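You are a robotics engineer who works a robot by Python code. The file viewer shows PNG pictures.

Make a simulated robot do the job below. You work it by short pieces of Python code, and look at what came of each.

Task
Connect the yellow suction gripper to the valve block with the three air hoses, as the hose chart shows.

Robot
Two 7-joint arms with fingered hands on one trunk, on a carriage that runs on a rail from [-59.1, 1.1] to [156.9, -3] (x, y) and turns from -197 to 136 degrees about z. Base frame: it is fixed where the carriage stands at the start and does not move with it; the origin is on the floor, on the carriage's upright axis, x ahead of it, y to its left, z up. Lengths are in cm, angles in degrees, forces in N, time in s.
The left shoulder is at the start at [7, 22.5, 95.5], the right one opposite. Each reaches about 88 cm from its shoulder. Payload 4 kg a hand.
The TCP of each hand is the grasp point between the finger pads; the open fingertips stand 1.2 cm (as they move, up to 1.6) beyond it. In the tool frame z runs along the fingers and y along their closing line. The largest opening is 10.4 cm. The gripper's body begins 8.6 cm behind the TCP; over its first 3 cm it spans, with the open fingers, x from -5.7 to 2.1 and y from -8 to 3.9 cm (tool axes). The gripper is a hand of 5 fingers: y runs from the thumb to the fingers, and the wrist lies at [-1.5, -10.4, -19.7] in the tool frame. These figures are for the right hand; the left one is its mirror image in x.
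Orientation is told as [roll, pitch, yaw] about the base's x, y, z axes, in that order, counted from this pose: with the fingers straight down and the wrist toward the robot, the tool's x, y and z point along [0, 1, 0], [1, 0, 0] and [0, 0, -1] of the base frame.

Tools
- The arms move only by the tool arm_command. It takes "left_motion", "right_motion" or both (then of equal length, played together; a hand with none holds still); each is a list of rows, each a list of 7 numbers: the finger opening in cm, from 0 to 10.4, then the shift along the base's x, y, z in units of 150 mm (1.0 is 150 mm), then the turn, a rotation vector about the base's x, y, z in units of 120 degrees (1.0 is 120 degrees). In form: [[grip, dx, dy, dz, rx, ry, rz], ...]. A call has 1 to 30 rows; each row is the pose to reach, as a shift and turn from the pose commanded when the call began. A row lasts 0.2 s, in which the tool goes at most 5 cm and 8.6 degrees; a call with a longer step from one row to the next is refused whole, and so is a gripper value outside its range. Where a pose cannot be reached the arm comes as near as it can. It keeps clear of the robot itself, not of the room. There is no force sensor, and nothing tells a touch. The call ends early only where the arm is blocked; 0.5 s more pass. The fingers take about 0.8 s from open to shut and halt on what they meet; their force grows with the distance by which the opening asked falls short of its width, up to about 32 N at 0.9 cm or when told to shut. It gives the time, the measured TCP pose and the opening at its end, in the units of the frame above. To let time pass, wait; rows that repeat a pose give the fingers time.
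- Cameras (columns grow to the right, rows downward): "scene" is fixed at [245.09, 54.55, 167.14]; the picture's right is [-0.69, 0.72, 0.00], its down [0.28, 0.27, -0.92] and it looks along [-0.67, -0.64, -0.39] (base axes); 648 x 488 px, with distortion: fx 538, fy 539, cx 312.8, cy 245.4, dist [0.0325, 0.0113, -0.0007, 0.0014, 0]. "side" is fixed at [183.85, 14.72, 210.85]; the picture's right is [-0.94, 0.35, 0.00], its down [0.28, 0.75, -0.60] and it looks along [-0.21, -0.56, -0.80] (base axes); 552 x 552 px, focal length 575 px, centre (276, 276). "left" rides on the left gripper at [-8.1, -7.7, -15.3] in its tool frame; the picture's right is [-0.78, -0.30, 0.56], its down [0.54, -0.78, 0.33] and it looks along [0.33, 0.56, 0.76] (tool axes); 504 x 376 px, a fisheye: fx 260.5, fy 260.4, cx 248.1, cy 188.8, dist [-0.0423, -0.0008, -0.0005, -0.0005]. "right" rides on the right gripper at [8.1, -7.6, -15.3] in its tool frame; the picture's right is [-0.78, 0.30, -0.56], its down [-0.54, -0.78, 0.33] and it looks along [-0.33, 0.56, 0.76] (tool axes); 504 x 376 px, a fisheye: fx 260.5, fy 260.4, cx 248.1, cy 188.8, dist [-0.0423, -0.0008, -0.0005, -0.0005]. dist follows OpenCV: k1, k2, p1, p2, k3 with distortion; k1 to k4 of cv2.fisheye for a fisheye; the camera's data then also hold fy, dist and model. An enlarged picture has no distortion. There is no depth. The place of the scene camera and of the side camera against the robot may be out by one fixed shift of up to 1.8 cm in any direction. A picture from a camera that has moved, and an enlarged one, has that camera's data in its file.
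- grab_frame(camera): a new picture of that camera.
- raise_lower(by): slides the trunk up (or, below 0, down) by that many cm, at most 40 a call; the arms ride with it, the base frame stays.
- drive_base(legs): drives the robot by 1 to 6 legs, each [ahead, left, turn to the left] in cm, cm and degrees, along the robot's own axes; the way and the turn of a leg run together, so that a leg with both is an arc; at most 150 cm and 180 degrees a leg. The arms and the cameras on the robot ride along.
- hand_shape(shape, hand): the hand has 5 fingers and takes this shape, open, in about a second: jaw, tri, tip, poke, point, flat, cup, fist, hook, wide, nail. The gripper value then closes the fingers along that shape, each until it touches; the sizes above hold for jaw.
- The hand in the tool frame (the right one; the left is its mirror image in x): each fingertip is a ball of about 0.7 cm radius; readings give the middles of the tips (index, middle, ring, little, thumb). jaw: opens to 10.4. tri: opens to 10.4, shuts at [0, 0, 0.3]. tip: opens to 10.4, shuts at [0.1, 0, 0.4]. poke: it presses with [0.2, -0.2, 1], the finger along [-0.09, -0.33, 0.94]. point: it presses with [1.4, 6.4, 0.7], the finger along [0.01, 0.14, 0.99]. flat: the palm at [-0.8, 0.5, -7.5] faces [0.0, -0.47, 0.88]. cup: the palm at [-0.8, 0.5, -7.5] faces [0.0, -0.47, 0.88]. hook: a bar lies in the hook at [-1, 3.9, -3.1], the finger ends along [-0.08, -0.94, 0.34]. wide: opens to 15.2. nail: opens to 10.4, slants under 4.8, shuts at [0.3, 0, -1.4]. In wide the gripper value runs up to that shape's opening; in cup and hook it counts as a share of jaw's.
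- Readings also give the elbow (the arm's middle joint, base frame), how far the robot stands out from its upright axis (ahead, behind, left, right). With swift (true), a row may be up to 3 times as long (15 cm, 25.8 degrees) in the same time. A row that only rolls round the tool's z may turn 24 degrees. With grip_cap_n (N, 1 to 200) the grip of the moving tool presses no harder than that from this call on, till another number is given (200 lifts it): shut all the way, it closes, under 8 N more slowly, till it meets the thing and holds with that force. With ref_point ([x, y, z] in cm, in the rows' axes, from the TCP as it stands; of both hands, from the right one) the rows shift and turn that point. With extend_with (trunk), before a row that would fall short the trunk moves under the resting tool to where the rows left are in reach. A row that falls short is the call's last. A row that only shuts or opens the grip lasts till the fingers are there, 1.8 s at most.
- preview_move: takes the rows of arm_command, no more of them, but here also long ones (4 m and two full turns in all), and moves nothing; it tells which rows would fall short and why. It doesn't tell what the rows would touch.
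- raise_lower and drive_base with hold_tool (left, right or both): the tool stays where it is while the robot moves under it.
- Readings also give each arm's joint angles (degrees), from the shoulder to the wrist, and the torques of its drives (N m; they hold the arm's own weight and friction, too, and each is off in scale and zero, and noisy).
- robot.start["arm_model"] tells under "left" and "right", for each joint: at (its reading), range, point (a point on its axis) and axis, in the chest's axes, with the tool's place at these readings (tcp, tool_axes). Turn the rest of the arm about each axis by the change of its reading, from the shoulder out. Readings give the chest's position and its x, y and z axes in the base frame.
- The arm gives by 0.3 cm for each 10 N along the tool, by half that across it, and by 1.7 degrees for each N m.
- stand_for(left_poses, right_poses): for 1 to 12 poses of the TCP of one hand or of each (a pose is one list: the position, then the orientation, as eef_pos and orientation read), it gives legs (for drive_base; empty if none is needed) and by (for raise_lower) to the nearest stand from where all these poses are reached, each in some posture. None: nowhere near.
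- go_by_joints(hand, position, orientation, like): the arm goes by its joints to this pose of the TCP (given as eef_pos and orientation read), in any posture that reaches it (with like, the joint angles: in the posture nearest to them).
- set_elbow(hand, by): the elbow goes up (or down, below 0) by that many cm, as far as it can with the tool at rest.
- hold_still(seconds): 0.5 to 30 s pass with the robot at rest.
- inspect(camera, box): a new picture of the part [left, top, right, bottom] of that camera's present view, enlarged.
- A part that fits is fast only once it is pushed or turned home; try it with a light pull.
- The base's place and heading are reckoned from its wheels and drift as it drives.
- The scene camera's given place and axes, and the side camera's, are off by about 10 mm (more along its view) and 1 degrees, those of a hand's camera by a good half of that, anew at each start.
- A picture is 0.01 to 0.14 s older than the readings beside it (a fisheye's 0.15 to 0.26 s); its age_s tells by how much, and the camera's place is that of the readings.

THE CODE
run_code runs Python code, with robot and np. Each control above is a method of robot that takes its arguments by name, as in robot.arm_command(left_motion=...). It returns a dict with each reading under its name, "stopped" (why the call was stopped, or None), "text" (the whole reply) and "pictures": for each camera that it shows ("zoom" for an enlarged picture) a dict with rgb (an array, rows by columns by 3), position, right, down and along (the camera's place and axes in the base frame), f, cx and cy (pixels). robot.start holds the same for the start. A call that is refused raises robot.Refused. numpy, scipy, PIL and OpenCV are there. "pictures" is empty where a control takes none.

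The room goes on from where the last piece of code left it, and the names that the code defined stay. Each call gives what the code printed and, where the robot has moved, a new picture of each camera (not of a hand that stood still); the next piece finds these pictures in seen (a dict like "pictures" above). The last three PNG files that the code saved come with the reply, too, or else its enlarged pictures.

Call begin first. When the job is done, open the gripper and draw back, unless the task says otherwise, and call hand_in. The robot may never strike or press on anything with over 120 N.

Request:
begin()

```text
The code runs in /workdir/runs/start0.
time_s: 0.0
left_eef_pos: [62.52, -1.08, 112.99]
left_orientation: [0.0, 0.0, 0.1]
left_finger_gap: 10.37
left_shape: jaw
left_fingertips: [[-0.57, 5.79, 0.27], [1.02, 5.89, 0.41], [2.82, 6.01, 0.01], [4.36, 5.73, -1.94], [0.03, -5.93, 0.3]]
left_joint angles: [109.5, -10.4, -30.7, 45.1, 28.5, -113.2, 31.7]
left_joint torques: [15.38, 0.71, 3.34, 7.58, -0.39, 0.6, -0.16]
left_elbow: [38.0, 15.44, 108.39]
right_eef_pos: [40.56, -42.08, 111.47]
right_orientation: [0.2, 0.0, 0.0]
right_finger_gap: 10.38
right_shape: jaw
right_fingertips: [[0.5, 5.82, 0.33], [-1.13, 5.86, 0.36], [-2.76, 5.93, -0.03], [-4.35, 5.76, -1.91], [0.04, -5.84, 0.27]]
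right_joint angles: [12.4, 119.6, 27.5, 95.1, 116.7, -87.4, 17.7]
right_joint torques: [5.05, 12.04, 5.24, -4.25, -0.18, 0.71, 0.05]
right_elbow: [5.25, -51.45, 113.22]
trunk travel left (down, up): [-45.0, 49.0]
robot x, y, heading: [-0.26, 0.01, -0.3]
stands out: [179.1, 81.3, 28.9, 59.1]
chest position: [-0.08, -0.04, 95.52]
chest axes: [[1.0, 0.0, 0.0], [0.0, 1.0, 0.0], [0.0, 0.0, 1.0]]
at 0 s; pictures: scene, right, left, side
```

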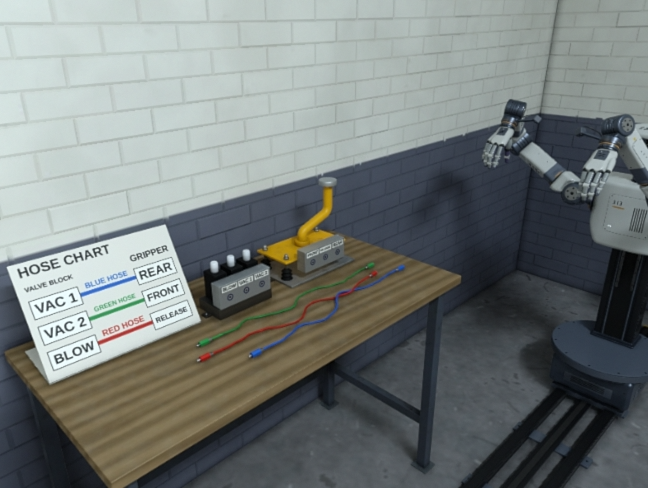

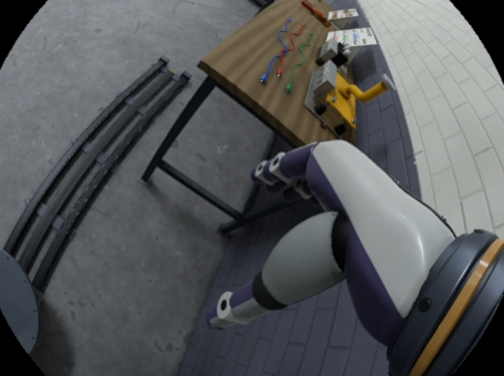

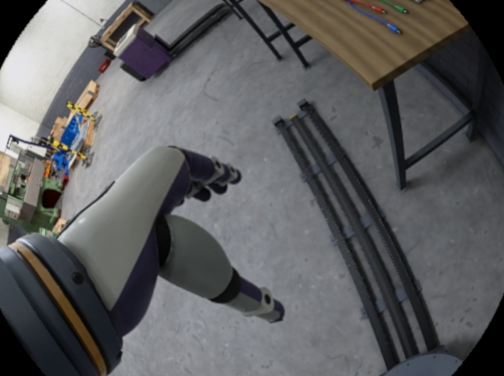

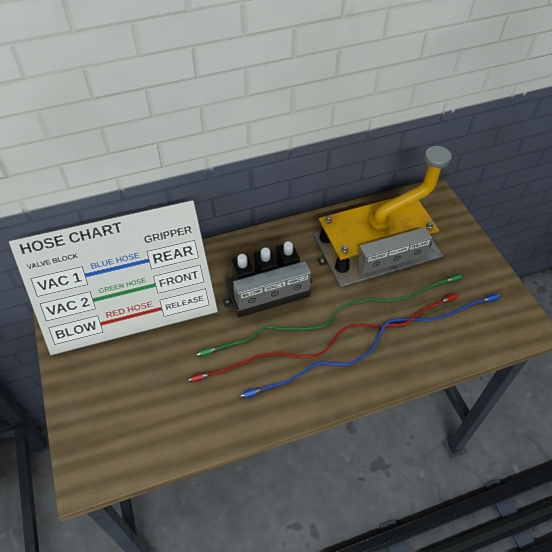

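```python
import os, json
print(os.getcwd(), os.listdir('.'))
print(robot.start.keys())
print(robot.start['arm_model'])
for c,p in robot.start['pictures'].items():
    print(c, {k:(v if k!='rgb' else v.shape) for k,v in p.items()})
from PIL import Image
def save(p,name):
    Image.fromarray(np.asarray(p['rgb']).astype(np.uint8)).save(name)
r=robot.inspect(camera='side',box=[215,230,325,340]); print(r['text']); z1=r['pictures']['zoom']; save(z1,'a1.png')
r=robot.inspect(camera='side',box=[340,205,450,315]); z2=r['pictures']['zoom']; save(z2,'a2.png')
r=robot.inspect(camera='side',box=[175,325,275,425]); z3=r['pictures']['zoom']; save(z3,'a3.png')
print({k:(v if k!='rgb' else v.shape) for k,v in z3.items()})
```

```text
/workdir/runs/start0 ['now.json', '.link', '.new', '.mark', '.shown', 'printed.txt', 'pics']
dict_keys(['stopped', 'text', 'time_s', 'left_eef_pos', 'left_orientation', 'left_finger_gap', 'left_shape', 'left_fingertips', 'left_joint angles', 'left_joint torques', 'left_elbow', 'right_eef_pos', 'right_orientation', 'right_finger_gap', 'right_shape', 'right_fingertips', 'right_joint angles', 'right_joint torques', 'right_elbow', 'trunk travel left (down, up)', 'robot x, y, heading', 'stands out', 'chest position', 'chest axes', 'pictures', 'arm_model'])
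{'left': {'at': [109.51, -10.43, -30.66, 45.13, 28.53, -113.17, 31.72], 'range': [[-66.0, 170.0], [-23.0, 147.0], [-147.0, 147.0], [2.0, 144.0], [-164.0, 164.0], [-115.0, 115.0], [-172.0, 172.0]], 'point': [[7.0, 15.5, 0.0], [7.0, 22.5, 0.0], [16.45, 20.65, 3.35], [37.77, 15.34, 12.73], [43.59, 10.84, 20.13], [52.05, 0.33, 37.2], [55.36, 0.34, 32.8]], 'axis': [[0.0, -1.0, 0.0], [-0.3339, 0.0, 0.9426], [-0.927, 0.181, -0.3284], [0.0235, -0.846, -0.5327], [-0.3887, 0.4832, -0.7845], [-0.4193, -0.851, -0.3163], [-0.6013, -0.0007, 0.799]], 'slides': [False, False, False, False, False, False, False], 'tcp': [62.48, -1.15, 17.46], 'tool_axes': [[-0.0009, 1.0, 0.0002], [1.0, 0.0009, -0.0006], [-0.0006, 0.0002, -1.0]]}, 'right': {'at': [12.39, 119.6, 27.46, 95.09, 116.65, -87.43, 17.72], 'range': [[-66.0, 170.0], [-23.0, 147.0], [-147.0, 147.0], [2.0, 144.0], [-164.0, 164.0], [-115.0, 115.0], [-172.0, 172.0]], 'point': [[7.0, -15.5, 0.0], [7.0, -22.5, 0.0], [5.92, -31.37, 4.92], [4.96, -51.61, 17.57], [12.94, -50.19, 24.13], [30.07, -43.57, 35.81], [33.38, -43.56, 31.41]], 'axis': [[0.0, -1.0, 0.0], [-0.9767, 0.0, -0.2146], [-0.106, -0.8695, 0.4824], [-0.6159, 0.4383, 0.6547], [0.787, 0.304, 0.5368], [0.2439, -0.9526, 0.182], [0.6014, 0.0013, -0.799]], 'slides': [False, False, False, False, False, False, False], 'tcp': [40.5, -42.04, 16.08], 'tool_axes': [[-0.0007, 1.0, 0.0011], [1.0, 0.0007, -0.0006], [-0.0006, 0.0011, -1.0]]}}
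scene {'position': array([245.09,  54.55, 167.14]), 'right': array([-0.6898,  0.724 ,  0.    ]), 'down': array([ 0.2794,  0.2662, -0.9226]), 'along': array([-0.668 , -0.6364, -0.3859]), 'f': 538.0, 'cx': 312.8, 'cy': 245.4, 'fy': 539.0, 'dist': array([ 0.0325,  0.0113, -0.0007,  0.0014,  0.    ]), 'model': 'radial', 'age_s': 0.089, 'rgb': (488, 648, 3)}
right {'position': array([ 32.81, -33.89, 126.86]), 'right': array([ 0.2973, -0.7761,  0.5561]), 'down': array([-0.7766, -0.5354, -0.332 ]), 'along': array([ 0.5554, -0.3331, -0.7619]), 'f': 260.5, 'cx': 248.1, 'cy': 188.8, 'fy': 260.4, 'dist': array([-0.0423, -0.0008, -0.0005, -0.0005]), 'model': 'fisheye', 'age_s': 0.181, 'rgb': (376, 504, 3)}
left {'position': array([ 54.85,  -9.43, 128.2 ]), 'right': array([-0.2975, -0.7755, -0.5569]), 'down': array([-0.7773,  0.5355, -0.3303]), 'along': array([ 0.5544,  0.3346, -0.762 ]), 'f': 260.5, 'cx': 248.1, 'cy': 188.8, 'fy': 260.4, 'dist': array([-0.0423, -0.0008, -0.0005, -0.0005]), 'model': 'fisheye', 'age_s': 0.239, 'rgb': (376, 504, 3)}
side {'position': array([183.85,  14.72, 210.85]), 'right': array([-0.9385,  0.3453,  0.    ]), 'down': array([ 0.2775,  0.7541, -0.5952]), 'along': array([-0.2055, -0.5586, -0.8036]), 'f': 575.3, 'cx': 276.0, 'cy': 276.0, 'age_s': 0.095, 'rgb': (552, 552, 3)}
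5.02 times; it has an f, cx and cy of its own
{'position': array([183.85,  14.72, 210.85]), 'right': array([-0.9385,  0.3453,  0.    ]), 'down': array([ 0.2775,  0.7541, -0.5952]), 'along': array([-0.2055, -0.5586, -0.8036]), 'f': 3175.8, 'cx': 557.5, 'cy': -270.5, 'age_s': 0.095, 'rgb': (552, 552, 3)}
at 0 s; pictures: a1.png, a2.png, a3.png
```

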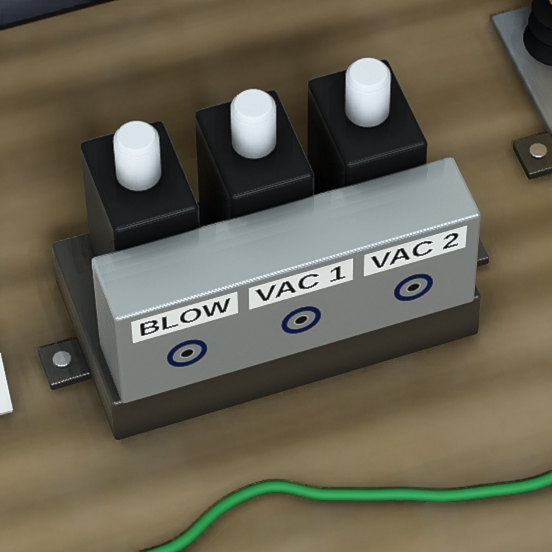

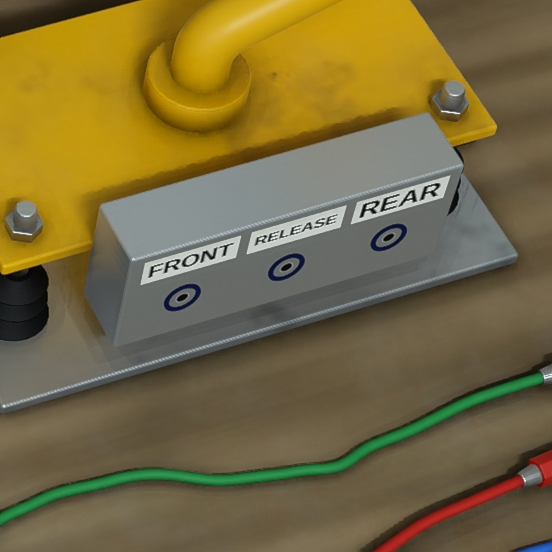

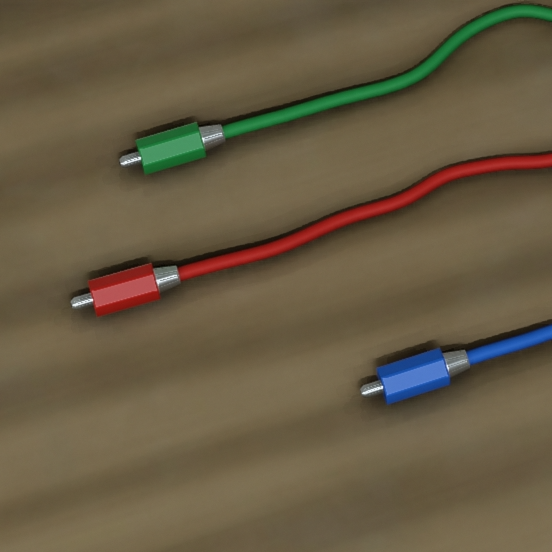

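```python
r=robot.inspect(camera='scene',box=[190,240,290,330]); s1=r['pictures']['zoom']; save(s1,'a1.png')
r=robot.inspect(camera='scene',box=[270,210,370,300]); s2=r['pictures']['zoom']; save(s2,'a2.png')
r=robot.inspect(camera='side',box=[420,240,520,340]); z4=r['pictures']['zoom']; save(z4,'a3.png')
print({k:(v if k!='rgb' else v.shape) for k,v in s1.items()})
print(os.listdir('pics'))
```

```text
{'position': array([245.09,  54.55, 167.14]), 'right': array([-0.6898,  0.724 ,  0.    ]), 'down': array([ 0.2794,  0.2662, -0.9226]), 'along': array([-0.668 , -0.6364, -0.3859]), 'f': 2921.2, 'cx': 719.0, 'cy': 29.3, 'age_s': 0.089, 'rgb': (488, 648, 3)}
['001_scene.png', '001_right.png', '007_zoom.json', '004_zoom.png', '000_scene.png', '003_zoom.json', '005_zoom.png', '000_left.json', '001_right.json', '000_left.png', '002_zoom.json', '000_scene.json', '007_zoom.png', '001_side.png', '001_side.json', '000_right.png', '001_left.png', '001_left.json', '006_zoom.json', '006_zoom.png', '004_zoom.json', '000_side.json', '003_zoom.png', '002_zoom.png', '005_zoom.json', '001_scene.json', '000_right.json', '000_side.png']
at 0 s; pictures: a1.png, a2.png, a3.png
```

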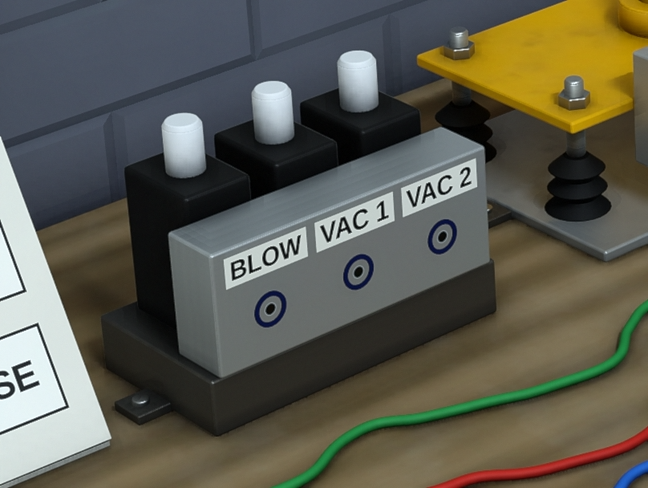

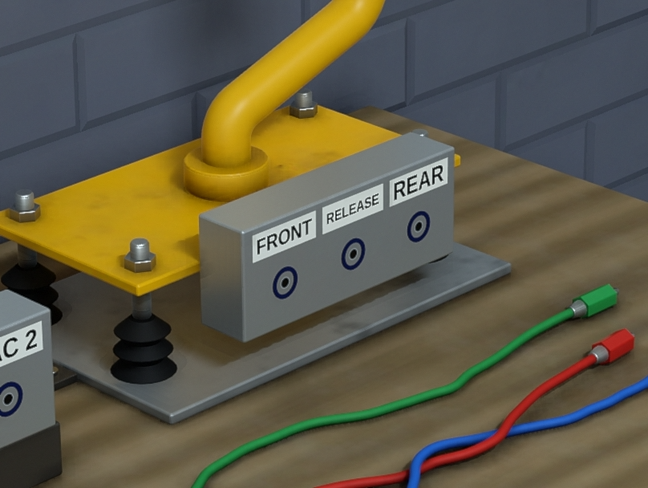

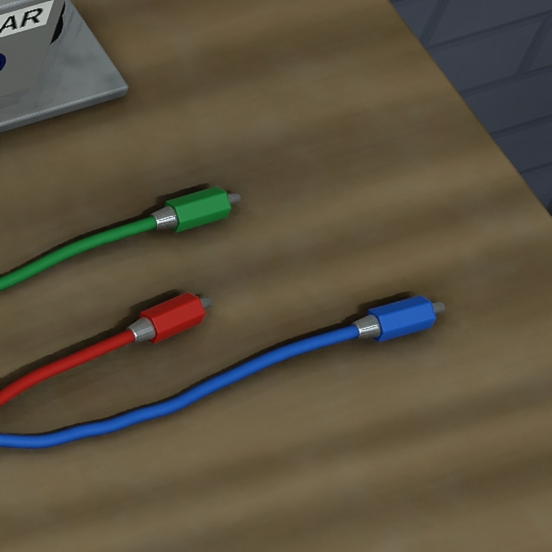

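```python
r=robot.inspect(camera='scene',box=[180,305,280,385]); s3=r['pictures']['zoom']; save(s3,'a1.png')
r=robot.inspect(camera='scene',box=[325,235,425,315]); s4=r['pictures']['zoom']; save(s4,'a2.png')
r=robot.inspect(camera='side',box=[0,180,230,370]); save(r['pictures']['zoom'],'a3.png')
```

```text
at 0 s; pictures: a1.png, a2.png, a3.png
```

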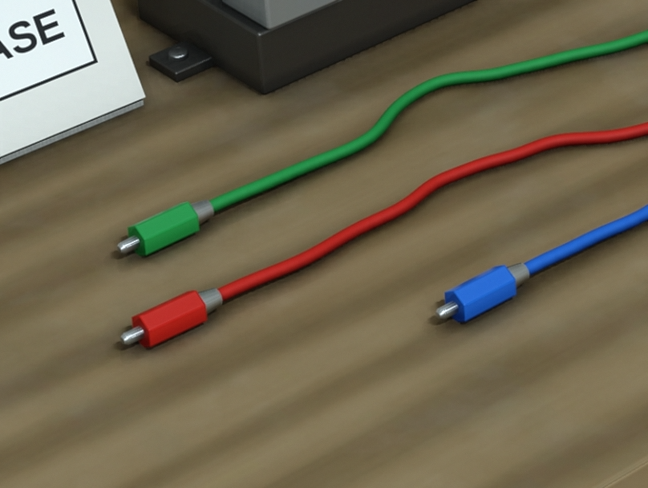

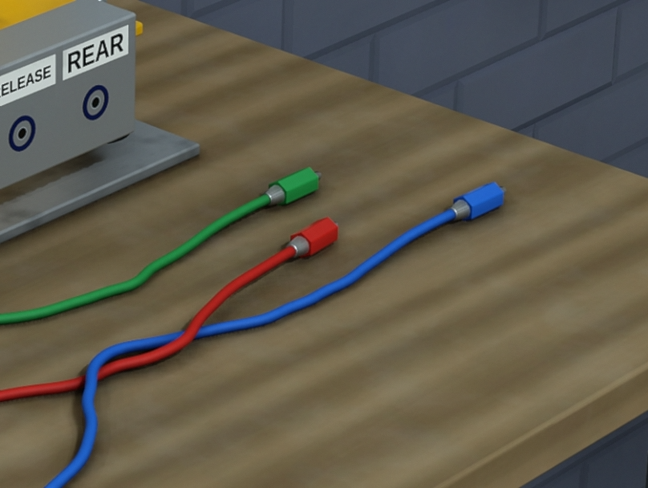

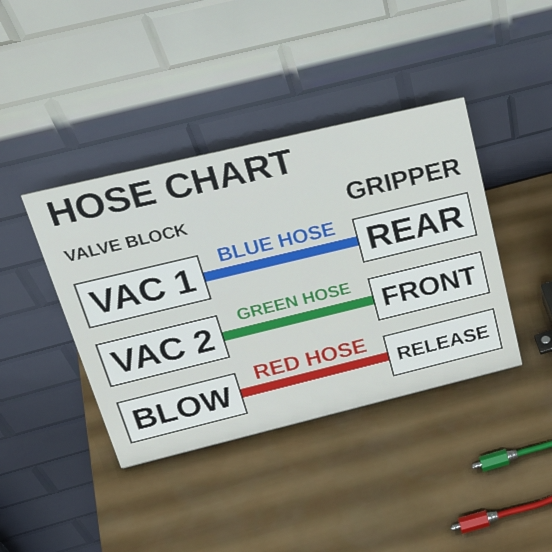

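```python
import cv2
np.set_printoptions(precision=2,suppress=True,linewidth=160)
from scipy.spatial.transform import Rotation as Rot
def ray(p,u,v):
    f=p['f']; fy=p.get('fy',f)
    m=p.get('model')
    if m=='fisheye':
        K=np.array([[f,0,p['cx']],[0,fy,p['cy']],[0,0,1.]])
        x,y=cv2.fisheye.undistortPoints(np.array([[[u,v]]],float),K,np.array(p['dist'],float))[0,0]
    elif m=='radial':
        K=np.array([[f,0,p['cx']],[0,fy,p['cy']],[0,0,1.]])
        x,y=cv2.undistortPoints(np.array([[[u,v]]],float),K,np.array(p['dist'],float))[0,0]
    else:
        x,y=(u-p['cx'])/f,(v-p['cy'])/fy
    d=x*np.array(p['right'])+y*np.array(p['down'])+np.array(p['along'])
    return np.array(p['position'],float),d/np.linalg.norm(d)
def proj(p,X):
    X=np.atleast_2d(np.array(X,float))-p['position']
    c=np.stack([X@p['right'],X@p['down'],X@p['along']],1)
    f=p['f']; fy=p.get('fy',f); m=p.get('model')
    K=np.array([[f,0,p['cx']],[0,fy,p['cy']],[0,0,1.]])
    if m=='fisheye':
        r=np.hypot(c[:,0],c[:,1]); th=np.arctan2(r,c[:,2]); k=p['dist']
        td=th*(1+k[0]*th**2+k[1]*th**4+k[2]*th**6+k[3]*th**8)
        o=np.stack([f*td*c[:,0]/np.maximum(r,1e-9)+p['cx'],fy*td*c[:,1]/np.maximum(r,1e-9)+p['cy']],1)
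    elif m=='radial':
        o=cv2.projectPoints(c.reshape(-1,1,3),np.zeros(3),np.zeros(3),K,np.array(p['dist'],float))[0].reshape(-1,2)
    else:
        o=np.stack([f*c[:,0]/c[:,2]+p['cx'],fy*c[:,1]/c[:,2]+p['cy']],1)
    return o[0] if len(o)==1 else o
def tri(*obs):
    A=np.zeros((3,3));b=np.zeros(3);rs=[]
    for p,u,v in obs:
        o,d=ray(p,u,v); M=np.eye(3)-np.outer(d,d); A+=M;b+=M@o; rs.append((o,M))
    X=np.linalg.solve(A,b)
    return X,np.array([np.linalg.norm(M@(X-o)) for o,M in rs])
def onz(p,u,v,z):
    o,d=ray(p,u,v); return o+d*(z-o[2])/d[2]
obs0={'BLOW':((z1,187,353),(s1,270,309)),'VAC1':((z1,301,320),(s1,358,272)),'VAC2':((z1,413,287),(s1,442,237)),
'FRONT':((z2,182,297),(s2,285,282)),'RELEASE':((z2,286,267),(s2,353,254)),'REAR':((z2,389,237),(s2,418,227)),
'gA_tip':((z3,120,161),(s3,118,249)),'rA_tip':((z3,71,303),(s3,121,341)),'bA_tip':((z3,361,391),(s3,436,315)),
'gA_hose':((z3,222,133),(s3,212,208)),'rA_hose':((z3,178,274),(s3,220,296)),'bA_hose':((z3,469,358),(s3,527,269)),
'gB_hose':((z4,155,220),(s4,269,198)),'rB_hose':((z4,132,335),(s4,293,250)),'bB_hose':((z4,357,330),(s4,454,213)),
'gB_c':((z4,199,208),(s4,297,185)),'rB_c':((z4,173,316),(s4,318,236)),'bB_c':((z4,403,317),(s4,481,200)),
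'vb_corner_bot':((z1,117,439),(s1,218,435)),'vb_corner_top':((z1,115,319),(s1,212,256)),'vb_corner_top2':((z1,480,213),(s1,485,148)),
'gr_top1':((z2,131,260),(s2,241,232)),'gr_top2':((z2,462,166),(s2,454,149)),'gr_bot1':((z2,115,347),(s2,245,342)),'plate':((z2,517,258),(s2,511,266))}
P0={}
for k,o in obs0.items():
    X,e=tri(*o);P0[k]=X;print(k,X,e)
sd=robot.start['pictures']['side']; sc=robot.start['pictures']['scene']
print(tri((sd,60,515),(sc,108,486)))
for uv in [(60,515),(552,345),(444,181),(552,318),(35,340)]:
    print(onz(sd,*uv,P0['vb_corner_bot'][2]))
for uv in [(461,276),(352,237),(5,352)]:
    print(onz(sc,*uv,P0['vb_corner_bot'][2]))
```

```text
BLOW [160.8  -61.45  92.11] [1.46 1.46]
VAC1 [154.82 -61.26  92.19] [1.51 1.51]
VAC2 [148.82 -61.11  92.24] [1.58 1.58]
FRONT [126.96 -60.41  92.61] [1.81 1.81]
RELEASE [120.99 -60.25  92.63] [1.88 1.88]
REAR [114.96 -60.14  92.62] [1.93 1.93]
gA_tip [177.57 -55.26  85.93] [1.33 1.33]
rA_tip [181.44 -49.46  85.74] [1.27 1.27]
bA_tip [170.98 -41.22  85.73] [1.29 1.29]
gA_hose [172.87 -54.84  86.1 ] [1.45 1.45]
rA_hose [176.69 -49.02  85.92] [1.36 1.36]
bA_hose [166.17 -40.9   85.91] [1.39 1.39]
gB_hose [108.45 -52.55  86.82] [2.11 2.11]
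rB_hose [112.95 -47.15  86.83] [2. 2.]
bB_hose [102.71 -43.68  86.71] [2.14 2.14]
gB_c [106.14 -52.36  86.93] [2.14 2.14]
rB_c [110.52 -47.38  86.79] [2.09 2.09]
bB_c [100.27 -43.54  86.74] [2.16 2.16]
vb_corner_bot [164.63 -61.8   85.73] [1.5 1.5]
vb_corner_top [164.24 -61.58  96.6 ] [1.45 1.45]
vb_corner_top2 [145.33 -61.2   96.66] [1.64 1.64]
gr_top1 [130.45 -60.63  97.01] [1.72 1.72]
gr_top2 [111.77 -60.02  97.16] [1.98 1.98]
gr_bot1 [130.28 -60.62  89.59] [1.79 1.79]
plate [105.75 -59.98  86.92] [2.08 2.08]
(array([215.24, -30.42,  82.74]), array([0.74, 0.74]))
[215.06 -29.93  85.73]
[ 94.84 -28.54  85.73]
[ 90.65 -88.58  85.73]
[ 89.98 -35.19  85.73]
[215.28 -74.38  85.73]
[ 88.73 -23.98  85.73]
[ 86.75 -74.26  85.73]
[213.09 -88.32  85.73]
at 0 s; pictures: none, as the robot has not moved
```

```python
r=robot.raise_lower(by=30); print(r['text'])
for sh in ['tip','tri','nail']:
    r=robot.hand_shape(shape=sh,hand='right'); print(sh,r['right_fingertips'],r['right_finger_gap'])
    r=robot.arm_command(right_motion=[[1.7,0,0,0,0,0,0]]); print(sh,r['right_fingertips'],r['right_finger_gap'], list(r['pictures'].keys()))
    save(robot.grab_frame(camera='right')['pictures']['right'],f'{sh}.png')
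```

```text
time_s: 4.3
left_eef_pos: [62.51, -1.09, 142.93]
left_orientation: [0.0, 0.1, 0.1]
left_finger_gap: 10.37
left_shape: jaw
left_fingertips: [[-0.57, 5.79, 0.27], [1.02, 5.89, 0.41], [2.82, 6.01, 0.01], [4.36, 5.73, -1.94], [0.03, -5.93, 0.3]]
left_joint angles: [109.4, -10.4, -30.6, 45.3, 28.5, -113.3, 31.7]
left_joint torques: [15.61, 0.43, 3.4, 6.93, -0.39, 0.68, -0.27]
left_elbow: [37.81, 15.33, 138.12]
right_eef_pos: [40.63, -42.02, 141.63]
right_orientation: [0.2, 0.0, 0.0]
right_finger_gap: 10.38
right_shape: jaw
right_fingertips: [[0.5, 5.82, 0.33], [-1.13, 5.86, 0.36], [-2.76, 5.93, -0.03], [-4.35, 5.76, -1.91], [0.04, -5.84, 0.27]]
right_joint angles: [12.3, 119.6, 27.6, 95.0, 116.7, -87.5, 17.7]
right_joint torques: [4.3, 12.28, 5.3, -4.21, -0.1, 0.65, -0.03]
right_elbow: [4.92, -51.79, 142.8]
trunk travel left (down, up): [-75.0, 19.0]
robot x, y, heading: [-0.26, 0.01, -0.3]
stands out: [179.1, 81.3, 28.9, 59.1]
chest position: [-0.08, -0.04, 125.41]
chest axes: [[1.0, 0.0, -0.0002], [0.0, 1.0, 0.0], [0.0002, 0.0, 1.0]]
tip [[-0.05, 5.8, 0.36], [-0.91, -0.34, -4.51], [-2.59, -0.7, -4.96], [-3.67, -1.04, -5.67], [0.04, -5.84, 0.27]] 9.9
tip [[0.14, 1.41, 0.37], [-0.94, -0.3, -4.67], [-2.52, -0.7, -5.47], [-3.75, -0.77, -6.29], [-0.05, -1.61, 0.34]] 1.37 []
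tri [[0.57, 5.54, 0.45], [-0.93, 5.34, 0.41], [-2.52, -0.7, -5.47], [-3.75, -0.77, -6.29], [0.01, -5.89, 0.26]] 9.62
tri [[0.81, 1.5, 0.42], [-0.98, 1.5, 0.47], [-2.52, -0.7, -5.47], [-3.75, -0.77, -6.29], [0.01, -1.57, 0.29]] 1.56 []
nail [[-0.03, 5.85, 0.24], [-0.99, -0.37, -4.56], [-2.52, -0.7, -5.47], [-3.75, -0.77, -6.29], [-0.03, -5.91, 0.2]] 9.84
nail [[0.32, 1.52, -1.27], [-0.74, -0.32, -4.72], [-2.52, -0.7, -5.47], [-3.56, -0.87, -6.17], [0.36, -1.66, -1.53]] 1.55 []
at 13 s; pictures: scene, right, left, side, tip.png, tri.png, nail.png
```

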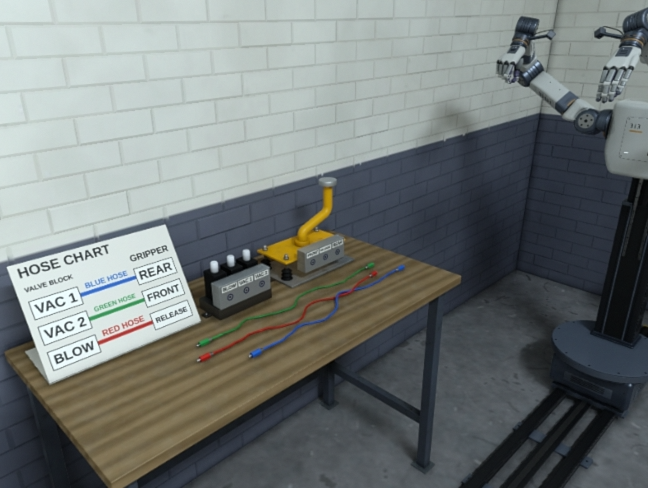

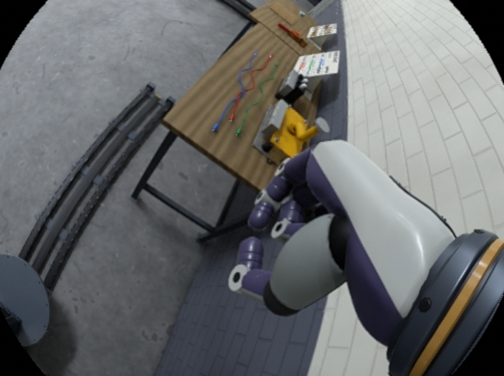

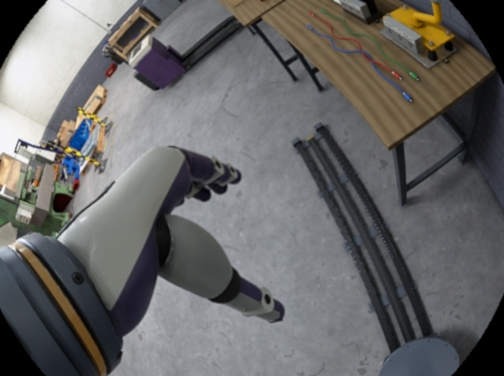

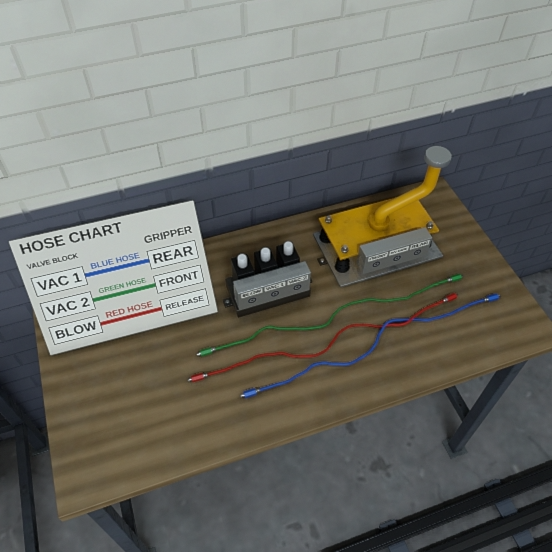

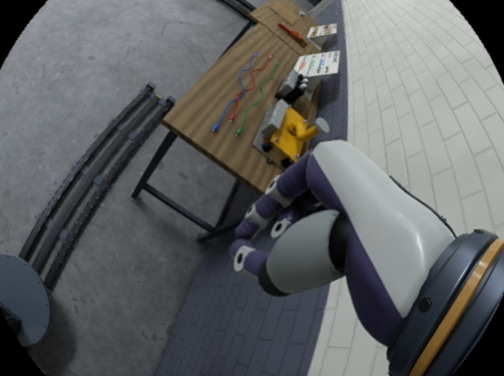

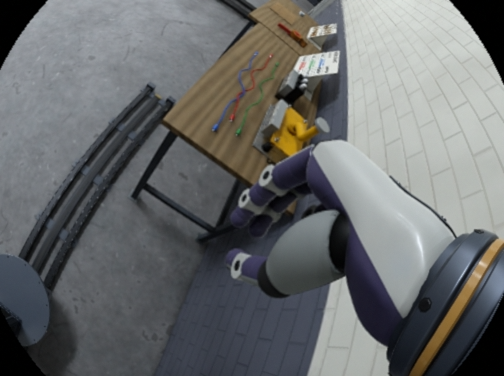

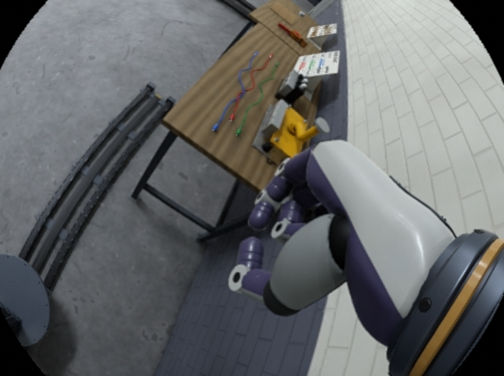

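```python
print(tri((sd,438,155),(sc,328,181)), tri((sd,192,201),(sc,163,224)), tri((sd,243,259),(sc,214,264)))
r=robot.hand_shape(shape='tri',hand='right')
r=robot.hand_shape(shape='tri',hand='left')
r=robot.drive_base(legs=[[137,-2.0,0]]); print(r['stopped'],r['robot x, y, heading'])
r=robot.drive_base(legs=[[0,0,-90]]); print(r['text'])
```

```text
(array([108.22, -71.08, 114.79]), array([2.02, 2.02])) (array([169.  , -79.87, 112.57]), array([1.13, 1.13])) (array([160.67, -68.26, 100.63]), array([1.33, 1.33]))
None [137.09, -2.13, 0.4]
time_s: 26.1
left_eef_pos: [135.71, -65.02, 143.14]
left_orientation: [0.2, 0.0, -89.9]
left_finger_gap: 10.21
left_shape: tri
left_fingertips: [[-0.95, 5.78, 0.38], [0.95, 5.92, 0.38], [2.6, -0.73, -5.47], [3.68, -0.79, -6.17], [0.0, -6.05, 0.22]]
left_joint angles: [109.7, -10.5, -30.6, 44.9, 28.5, -113.2, 31.6]
left_joint torques: [14.55, 1.02, 3.82, 7.39, -0.4, 0.6, -0.16]
left_elbow: [152.15, -40.1, 138.28]
right_eef_pos: [94.81, -43.06, 141.63]
right_orientation: [0.2, 0.0, -90.0]
right_finger_gap: 10.29
right_shape: tri
right_fingertips: [[0.78, 5.63, 0.37], [-0.97, 5.89, 0.39], [-2.52, -0.7, -5.47], [-3.56, -0.87, -6.17], [-0.04, -5.93, 0.15]]
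right_joint angles: [12.3, 119.6, 27.6, 95.0, 116.7, -87.5, 17.7]
right_joint torques: [4.79, 12.7, 4.82, -4.37, -0.17, 0.61, 0.03]
right_elbow: [85.39, -7.79, 143.02]
trunk travel left (down, up): [-74.9, 19.1]
robot x, y, heading: [136.56, -2.79, -90.2]
stands out: [70.0, 22.8, 42.2, 218.2]
chest position: [136.85, -2.5, 125.36]
chest axes: [[0.0, -1.0, 0.0004], [1.0, 0.0, 0.0006], [-0.0006, 0.0004, 1.0]]
at 26 s; pictures: scene, right, left, side
```

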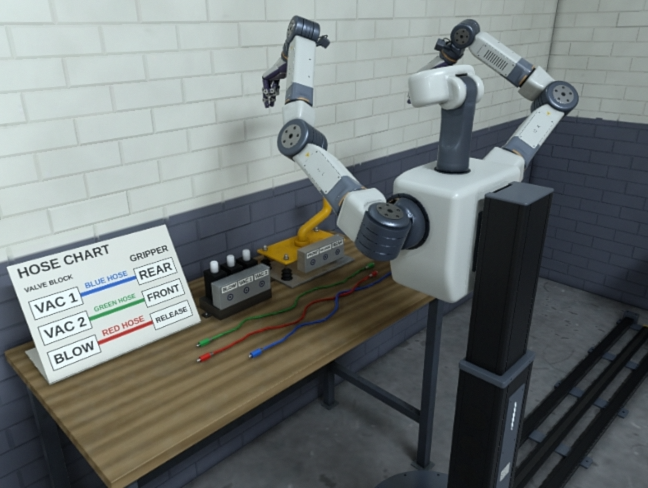

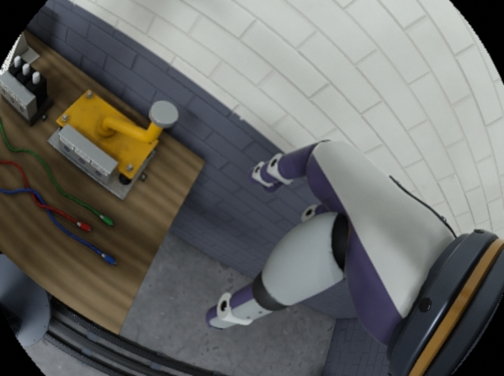

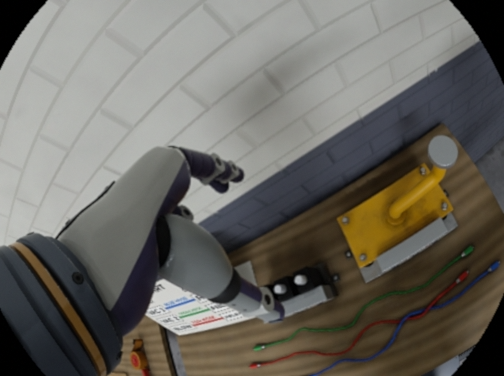

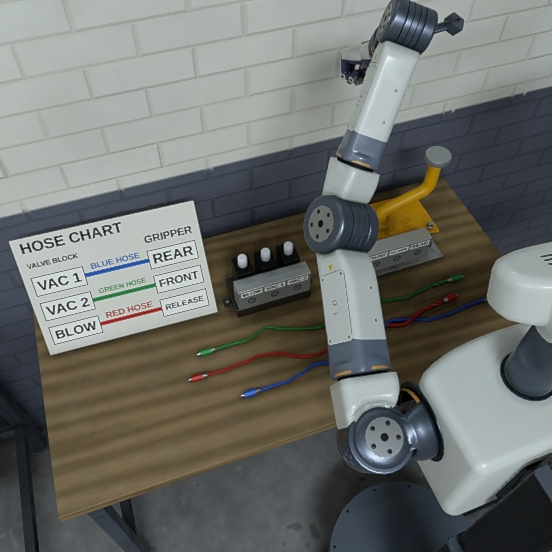

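```python
from scipy.optimize import least_squares
from scipy.spatial.transform import Slerp
R0=np.array([[0,1,0],[1,0,0],[0,0,-1.]]).T
def o2R(o): return Rot.from_euler('xyz',o,degrees=True).as_matrix()@R0
def R2o(R): return Rot.from_matrix(R@R0.T).as_euler('xyz',degrees=True)
def rv(axis,deg):
    a=np.array(axis,float); return Rot.from_rotvec(a/np.linalg.norm(a)*np.radians(deg)).as_matrix()
def unit(v): v=np.array(v,float); return v/np.linalg.norm(v)
ST={'r':r}
def upd(r): ST['r']=r; return r
def pose(h,r=None):
    r=r or ST['r']; return np.array(r[h+'_eef_pos'],float),o2R(r[h+'_orientation'])
AM=robot.start['arm_model']
def fk(h,q,r=None):
    r=r or ST['r']; m=AM[h]; R=np.eye(3);t=np.zeros(3);pts=[]
    for i in range(7):
        p=np.array(m['point'][i]); pts.append(R@p+t)
        Ri=rv(m['axis'][i],q[i]-m['at'][i]); t=R@(p-Ri@p)+t; R=R@Ri
    C=np.array(r['chest axes']).T; c=np.array(r['chest position'])
    return C@(R@np.array(m['tcp'])+t)+c, C@R@np.array(m['tool_axes']).T, np.array([C@p+c for p in pts])
for h in ['left','right']:
    p,R,pts=fk(h,r[h+'_joint angles']); print(p,pose(h)[0],R2o(R),pts[3],r[h+'_elbow'])
    c=seen[h]; P,RR=pose(h)
    print(RR.T@(c['position']-P), RR.T@c['right'],RR.T@c['down'],RR.T@c['along'])
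r0=robot.start
for h in ['left','right']:
    c=r0['pictures'][h]; P,RR=pose(h,r0)
    print(RR.T@(c['position']-P), (RR.T@np.array([c['right'],c['down'],c['along']]).T).T.round(4).tolist())
g=robot.grab_frame(camera='left'); print(g.keys(), g['text'])
pv=robot.preview_move(left_motion=[[3,1,1,-1,0,0,0]]); print(pv)
```

```text
[135.69 -64.93 142.94] [135.71 -65.02 143.14] [  0.1    0.04 -89.97] [152.14 -40.21 138.21] [152.15, -40.1, 138.28]
[ -7.98  -7.65 -15.07] [-0.78 -0.3   0.56] [ 0.53 -0.78  0.33] [0.33 0.56 0.76]
[ 94.82 -42.99 141.47] [ 94.81 -43.06 141.63] [  0.15   0.02 -89.92] [ 85.23  -7.48 142.91] [85.39, -7.79, 143.02]
[  8.1   -7.63 -15.23] [-0.78  0.3  -0.56] [-0.54 -0.78  0.33] [-0.33  0.56  0.76]
[ -8.34  -7.68 -15.21] [[-0.775, -0.2989, 0.5569], [0.5369, -0.7764, 0.3303], [0.3336, 0.555, 0.762]]
[  8.24  -7.75 -15.36] [[-0.7742, 0.2973, -0.5588], [-0.5366, -0.7766, 0.3301], [-0.3358, 0.5554, 0.7607]]
dict_keys(['stopped', 'text', 'taken', 'pictures']) taken
{'stopped': None, 'text': 'every row is in reach\nleft fingertips at the last pose, as now bent (base frame): [[149.9, -55.9, 127.7], [151.7, -56.0, 127.6], [153.3, -49.4, 133.5], [154.5, -49.3, 134.2], [150.8, -44.1, 127.8]]', 'every row is in reach': '', 'left fingertips at the last pose, as now bent (base frame)': [[149.9, -55.9, 127.7], [151.7, -56.0, 127.6], [153.3, -49.4, 133.5], [154.5, -49.3, 134.2], [150.8, -44.1, 127.8]], 'pictures': {}}
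at 26 s; pictures: scene, side
```

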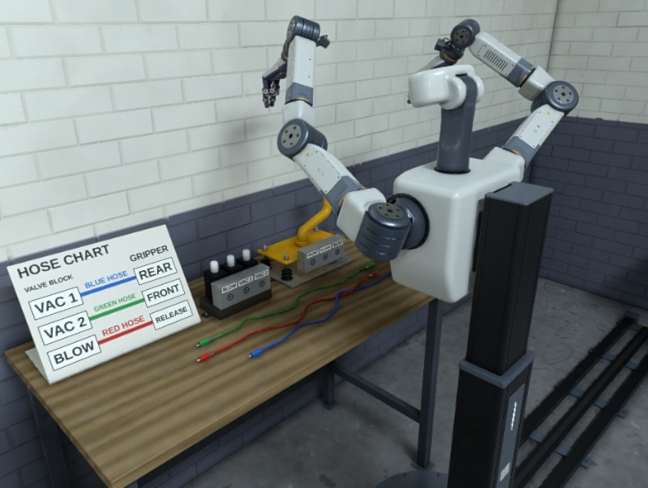

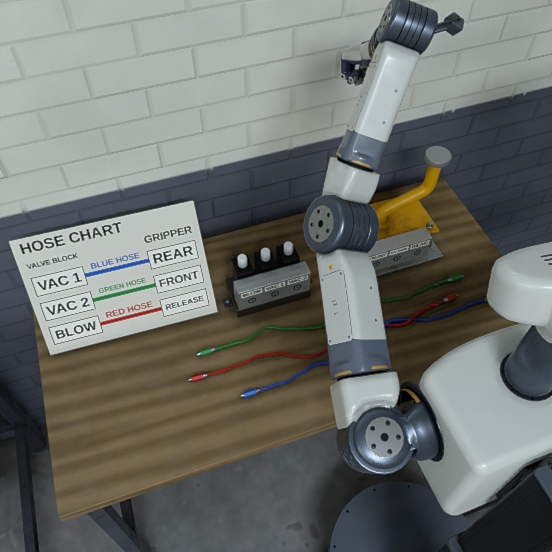

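```python
CMD={h:list(pose(h)) for h in ['left','right']}
GR={'left':10.0,'right':10.0}
def resync(h): CMD[h]=list(pose(h))
def hand_pts(h):
    s=1 if h=='right' else -1
    L=[('tipi',[0.8,1.5,0.4],0.8),('tipt',[0,-1.5,0.4],0.8),('tipi_o',[0.8,4.5,0.4],0.8),('tipt_o',[0,-4.5,0.3],0.8),('knuck',[0.6,4.5,-6],1.8),('knuck2',[-4,3,-7],1.8),('palm',[-1.5,-2,-10],4.2),
       ('cam',[8.1,-7.6,-15.8],3.0),('flange',[-1.5,-7,-15],5.0),('wrist',[-1.5,-10.4,-19.7],6.5)]
    return [(n,np.array(p)*[s,1,1],r) for n,p,r in L]
BOX={'table':([86,-92,0],[217,-24,85.5]),'valve':([144,-75,85],[166,-60.5,97]),'knobs':([145,-73,85],[164,-64,101.5]),'gblock':([110,-66,85],[132,-59.5,97.5]),
     'gplate':([104,-80,85],[138,-60,96]),'garm':([103,-76,95],[124,-66,117]),'chart':([168,-84,85],[214,-64,114]),'wall':([0,-200,0],[300,-90,300])}
def clear(h,p,R,skip=()):
    out=[]
    for n,q,rad in hand_pts(h):
        X=p+R@q
        for b,(lo,hi) in BOX.items():
            if (n[:3],b) in skip: continue
            d=np.linalg.norm(np.maximum(np.maximum(np.array(lo)-X,X-np.array(hi)),0))-rad
            out.append((round(d,1),n,b))
    return min(out)
def plan(h,p,R,grip=None,v=3.0,w=6.0,n=None):
    p0,Rs=CMD[h]; p=p0 if p is None else np.array(p,float); R=Rs if R is None else R
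    dr=Rot.from_matrix(R@Rs.T).as_rotvec(); ang=np.degrees(np.linalg.norm(dr)); dist=np.linalg.norm(p-p0)
    N=n or max(1,int(np.ceil(max(dist/v,ang/w))))
    return N,[(p0+(p-p0)*k/N, Rot.from_rotvec(dr*k/N).as_matrix()@Rs) for k in range(1,N+1)]
def rows_of(h,ps,grip):
    p0,Rs=CMD[h]
    return [[float(grip)]+((p-p0)/15).tolist()+(np.degrees(Rot.from_matrix(R@Rs.T).as_rotvec())/120).tolist() for p,R in ps]
def show(h):
    r=ST['r']; P,R=pose(h)
    print(h,'pos',P,'ori',r[h+'_orientation'],'gap',r[h+'_finger_gap'],'| d',P-CMD[h][0],np.degrees(Rot.from_matrix(R@CMD[h][1].T).as_rotvec()),'q',r[h+'_joint angles'],'elb',r[h+'_elbow'])
def runps(h,ps,grip=None,quiet=False,minclear=0.5,check=True,**kw):
    if grip is not None: GR[h]=grip
    if check:
        c=min(clear(h,p,R) for p,R in ps)
        if c[0]<minclear: raise RuntimeError(f'clearance {c}')
    for i in range(0,len(ps),30):
        ch=ps[i:i+30]; rows=rows_of(h,ch,GR[h])
        pv=robot.preview_move(**{h+'_motion':rows})
        if 'every row is in reach' not in pv['text']: raise RuntimeError(pv['text'])
        r=upd(robot.arm_command(**{h+'_motion':rows},**kw))
        CMD[h]=[ch[-1][0].copy(),ch[-1][1].copy()]
        if r['stopped']:
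            print('STOPPED',r['stopped']); show(h); resync(h); raise RuntimeError('stopped')
    if not quiet: show(h)
    return r
def move(h,p=None,R=None,grip=None,v=3.0,w=6.0,n=None,**kw):
    N,ps=plan(h,p,R,grip,v,w,n); return runps(h,ps,grip,**kw)
RN=o2R([0,0,-90])
move('left',[160,-45,130],RN,grip=4)
move('left',[163,-42,100],RN)
move('right',[110,-44,130],RN,grip=4)
move('right',[113,-42,100],RN)
```

```text
left pos [159.99 -44.9  129.87] ori [0.1, 0.0, -89.9] gap 4.09 | d [-0.01  0.1  -0.13] [ 0.  -0.1  0.1] q [117.7, 61.1, -70.6, 123.9, 92.5, -101.8, 62.3] elb [188.05, -25.12, 134.24]
Traceback (most recent call last):
  File "code8", line 51, in <module>
    move('left',[163,-42,100],RN)
    ~~~~^^^^^^^^^^^^^^^^^^^^^^^^^
  File "code8", line 48, in move
    N,ps=plan(h,p,R,grip,v,w,n); return runps(h,ps,grip,**kw)
                                        ~~~~~^^^^^^^^^^^^^^^^
  File "code8", line 40, in runps
    if 'every row is in reach' not in pv['text']: raise RuntimeError(pv['text'])
                                                  ^^^^^^^^^^^^^^^^^^^^^^^^^^^^^^
RuntimeError: left hand would fall short: row 7, 8, 9, 10, 11 (row 7: joint 4 at its end (1 is at the shoulder); short by 0.9 cm and 0.0 degrees; the last pose is in reach with the trunk moved by 5.0 cm; with extend_with the robot looks for a place from which the rows are in reach)
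left fingertips at the last pose, as now bent (base frame): [[162.2, -44.8, 99.4], [163.9, -44.8, 99.4], [165.6, -41.4, 105.4], [166.8, -41.3, 106.0], [163.1, -39.3, 99.5]]
at 29 s; pictures: scene, left, side
```

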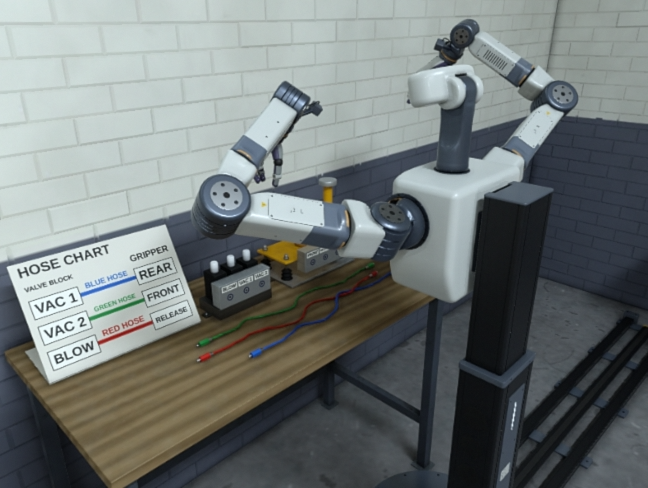

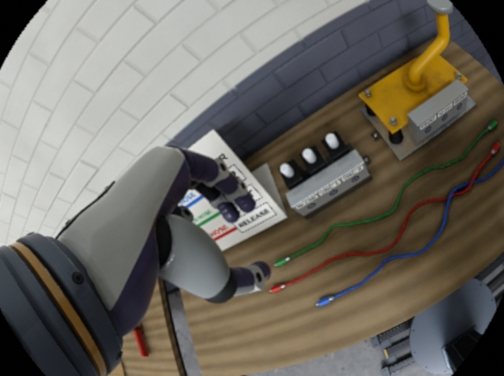

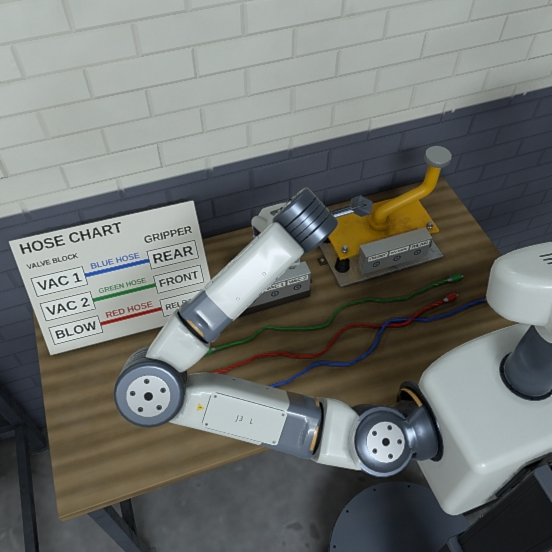

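```python
r=upd(robot.raise_lower(by=13)); resync('left'); resync('right'); print(r['chest position'])
move('left',[165,-44,100],RN)
move('right',[108,-44,135],RN,grip=4)
move('right',[111,-44,100],RN)
```

```text
[136.94, -2.6, 138.42]
left pos [164.96 -44.01 100.14] ori [0.1, 0.1, -89.9] gap 4.09 | d [-0.04 -0.01  0.14] [ 0.1 -0.1  0.1] q [66.9, 74.3, -106.1, 131.0, 17.3, -56.2, 84.7] elb [191.82, -19.51, 133.69]
right pos [108.02 -43.84 134.72] ori [0.2, 0.0, -89.9] gap 4.09 | d [ 0.02  0.16 -0.28] [ 0.  -0.2  0.1] q [4.5, 116.5, 20.0, 133.4, 96.7, -64.0, 53.8] elb [84.36, -10.45, 154.54]
right pos [111.03 -43.82  99.89] ori [0.2, 0.0, -89.9] gap 4.09 | d [ 0.03  0.18 -0.11] [ 0.  -0.2  0.1] q [-66.5, 140.0, 11.2, 131.8, 2.8, -52.1, 137.1] elb [92.79, -34.65, 147.14]
at 40 s; pictures: scene, right, left, side
```

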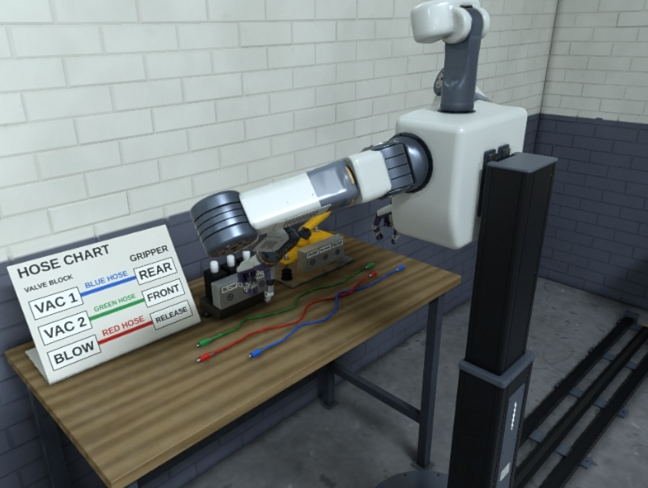

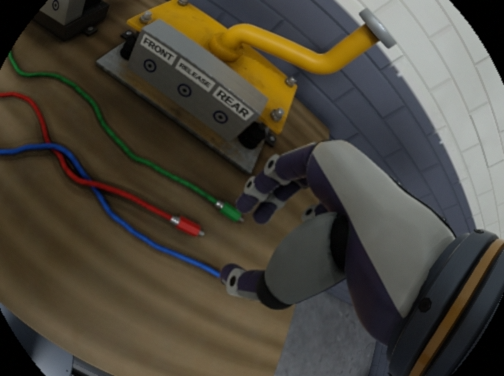

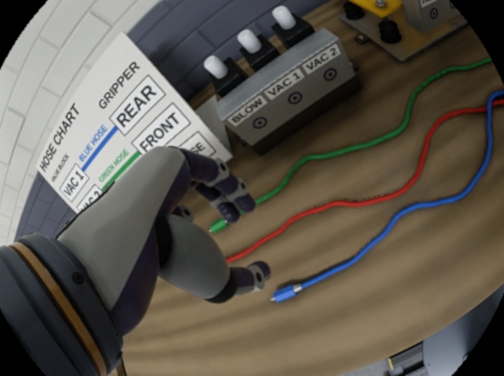

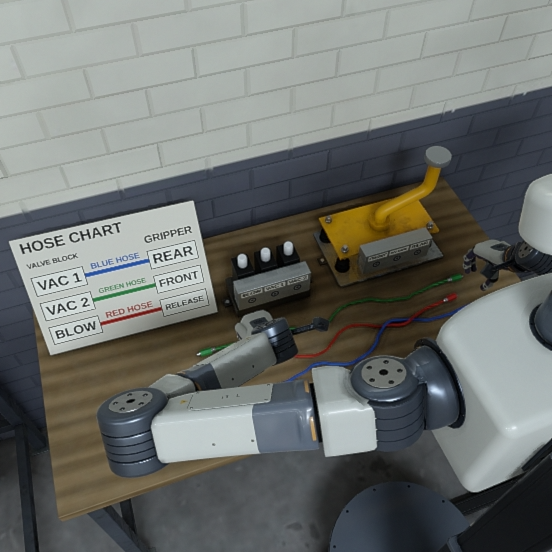

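```python
def zoom(cam,box,name=None):
    p=robot.inspect(camera=cam,box=[int(round(b)) for b in box])['pictures']['zoom']
    if name: save(p,name)
    return p
a=zoom('left',[235,45,355,140],'a1.png'); print({k:(v if k!='rgb' else v.shape) for k,v in a.items()})
print({k:(v if k!='rgb' else v.shape) for k,v in seen['left'].items()})
b=zoom('left',[250,265,330,325],'a2.png')
c=zoom('right',[160,185,250,250],'a3.png')
```

```text
{'position': array([156.98, -36.48, 115.43]), 'right': array([-0.78,  0.3 , -0.56]), 'down': array([ 0.53,  0.78, -0.33]), 'along': array([ 0.33, -0.55, -0.76]), 'f': 895.7, 'cx': 51.1, 'cy': 641.4, 'age_s': 0.236, 'rgb': (504, 504, 3)}
{'position': array([156.98, -36.48, 115.43]), 'right': array([-0.78,  0.3 , -0.56]), 'down': array([ 0.53,  0.78, -0.33]), 'along': array([ 0.33, -0.55, -0.76]), 'f': 260.5, 'cx': 248.1, 'cy': 188.8, 'fy': 260.4, 'dist': array([-0.04, -0.  , -0.  , -0.  ]), 'model': 'fisheye', 'age_s': 0.236, 'rgb': (376, 504, 3)}
at 40 s; pictures: a1.png, a2.png, a3.png
```

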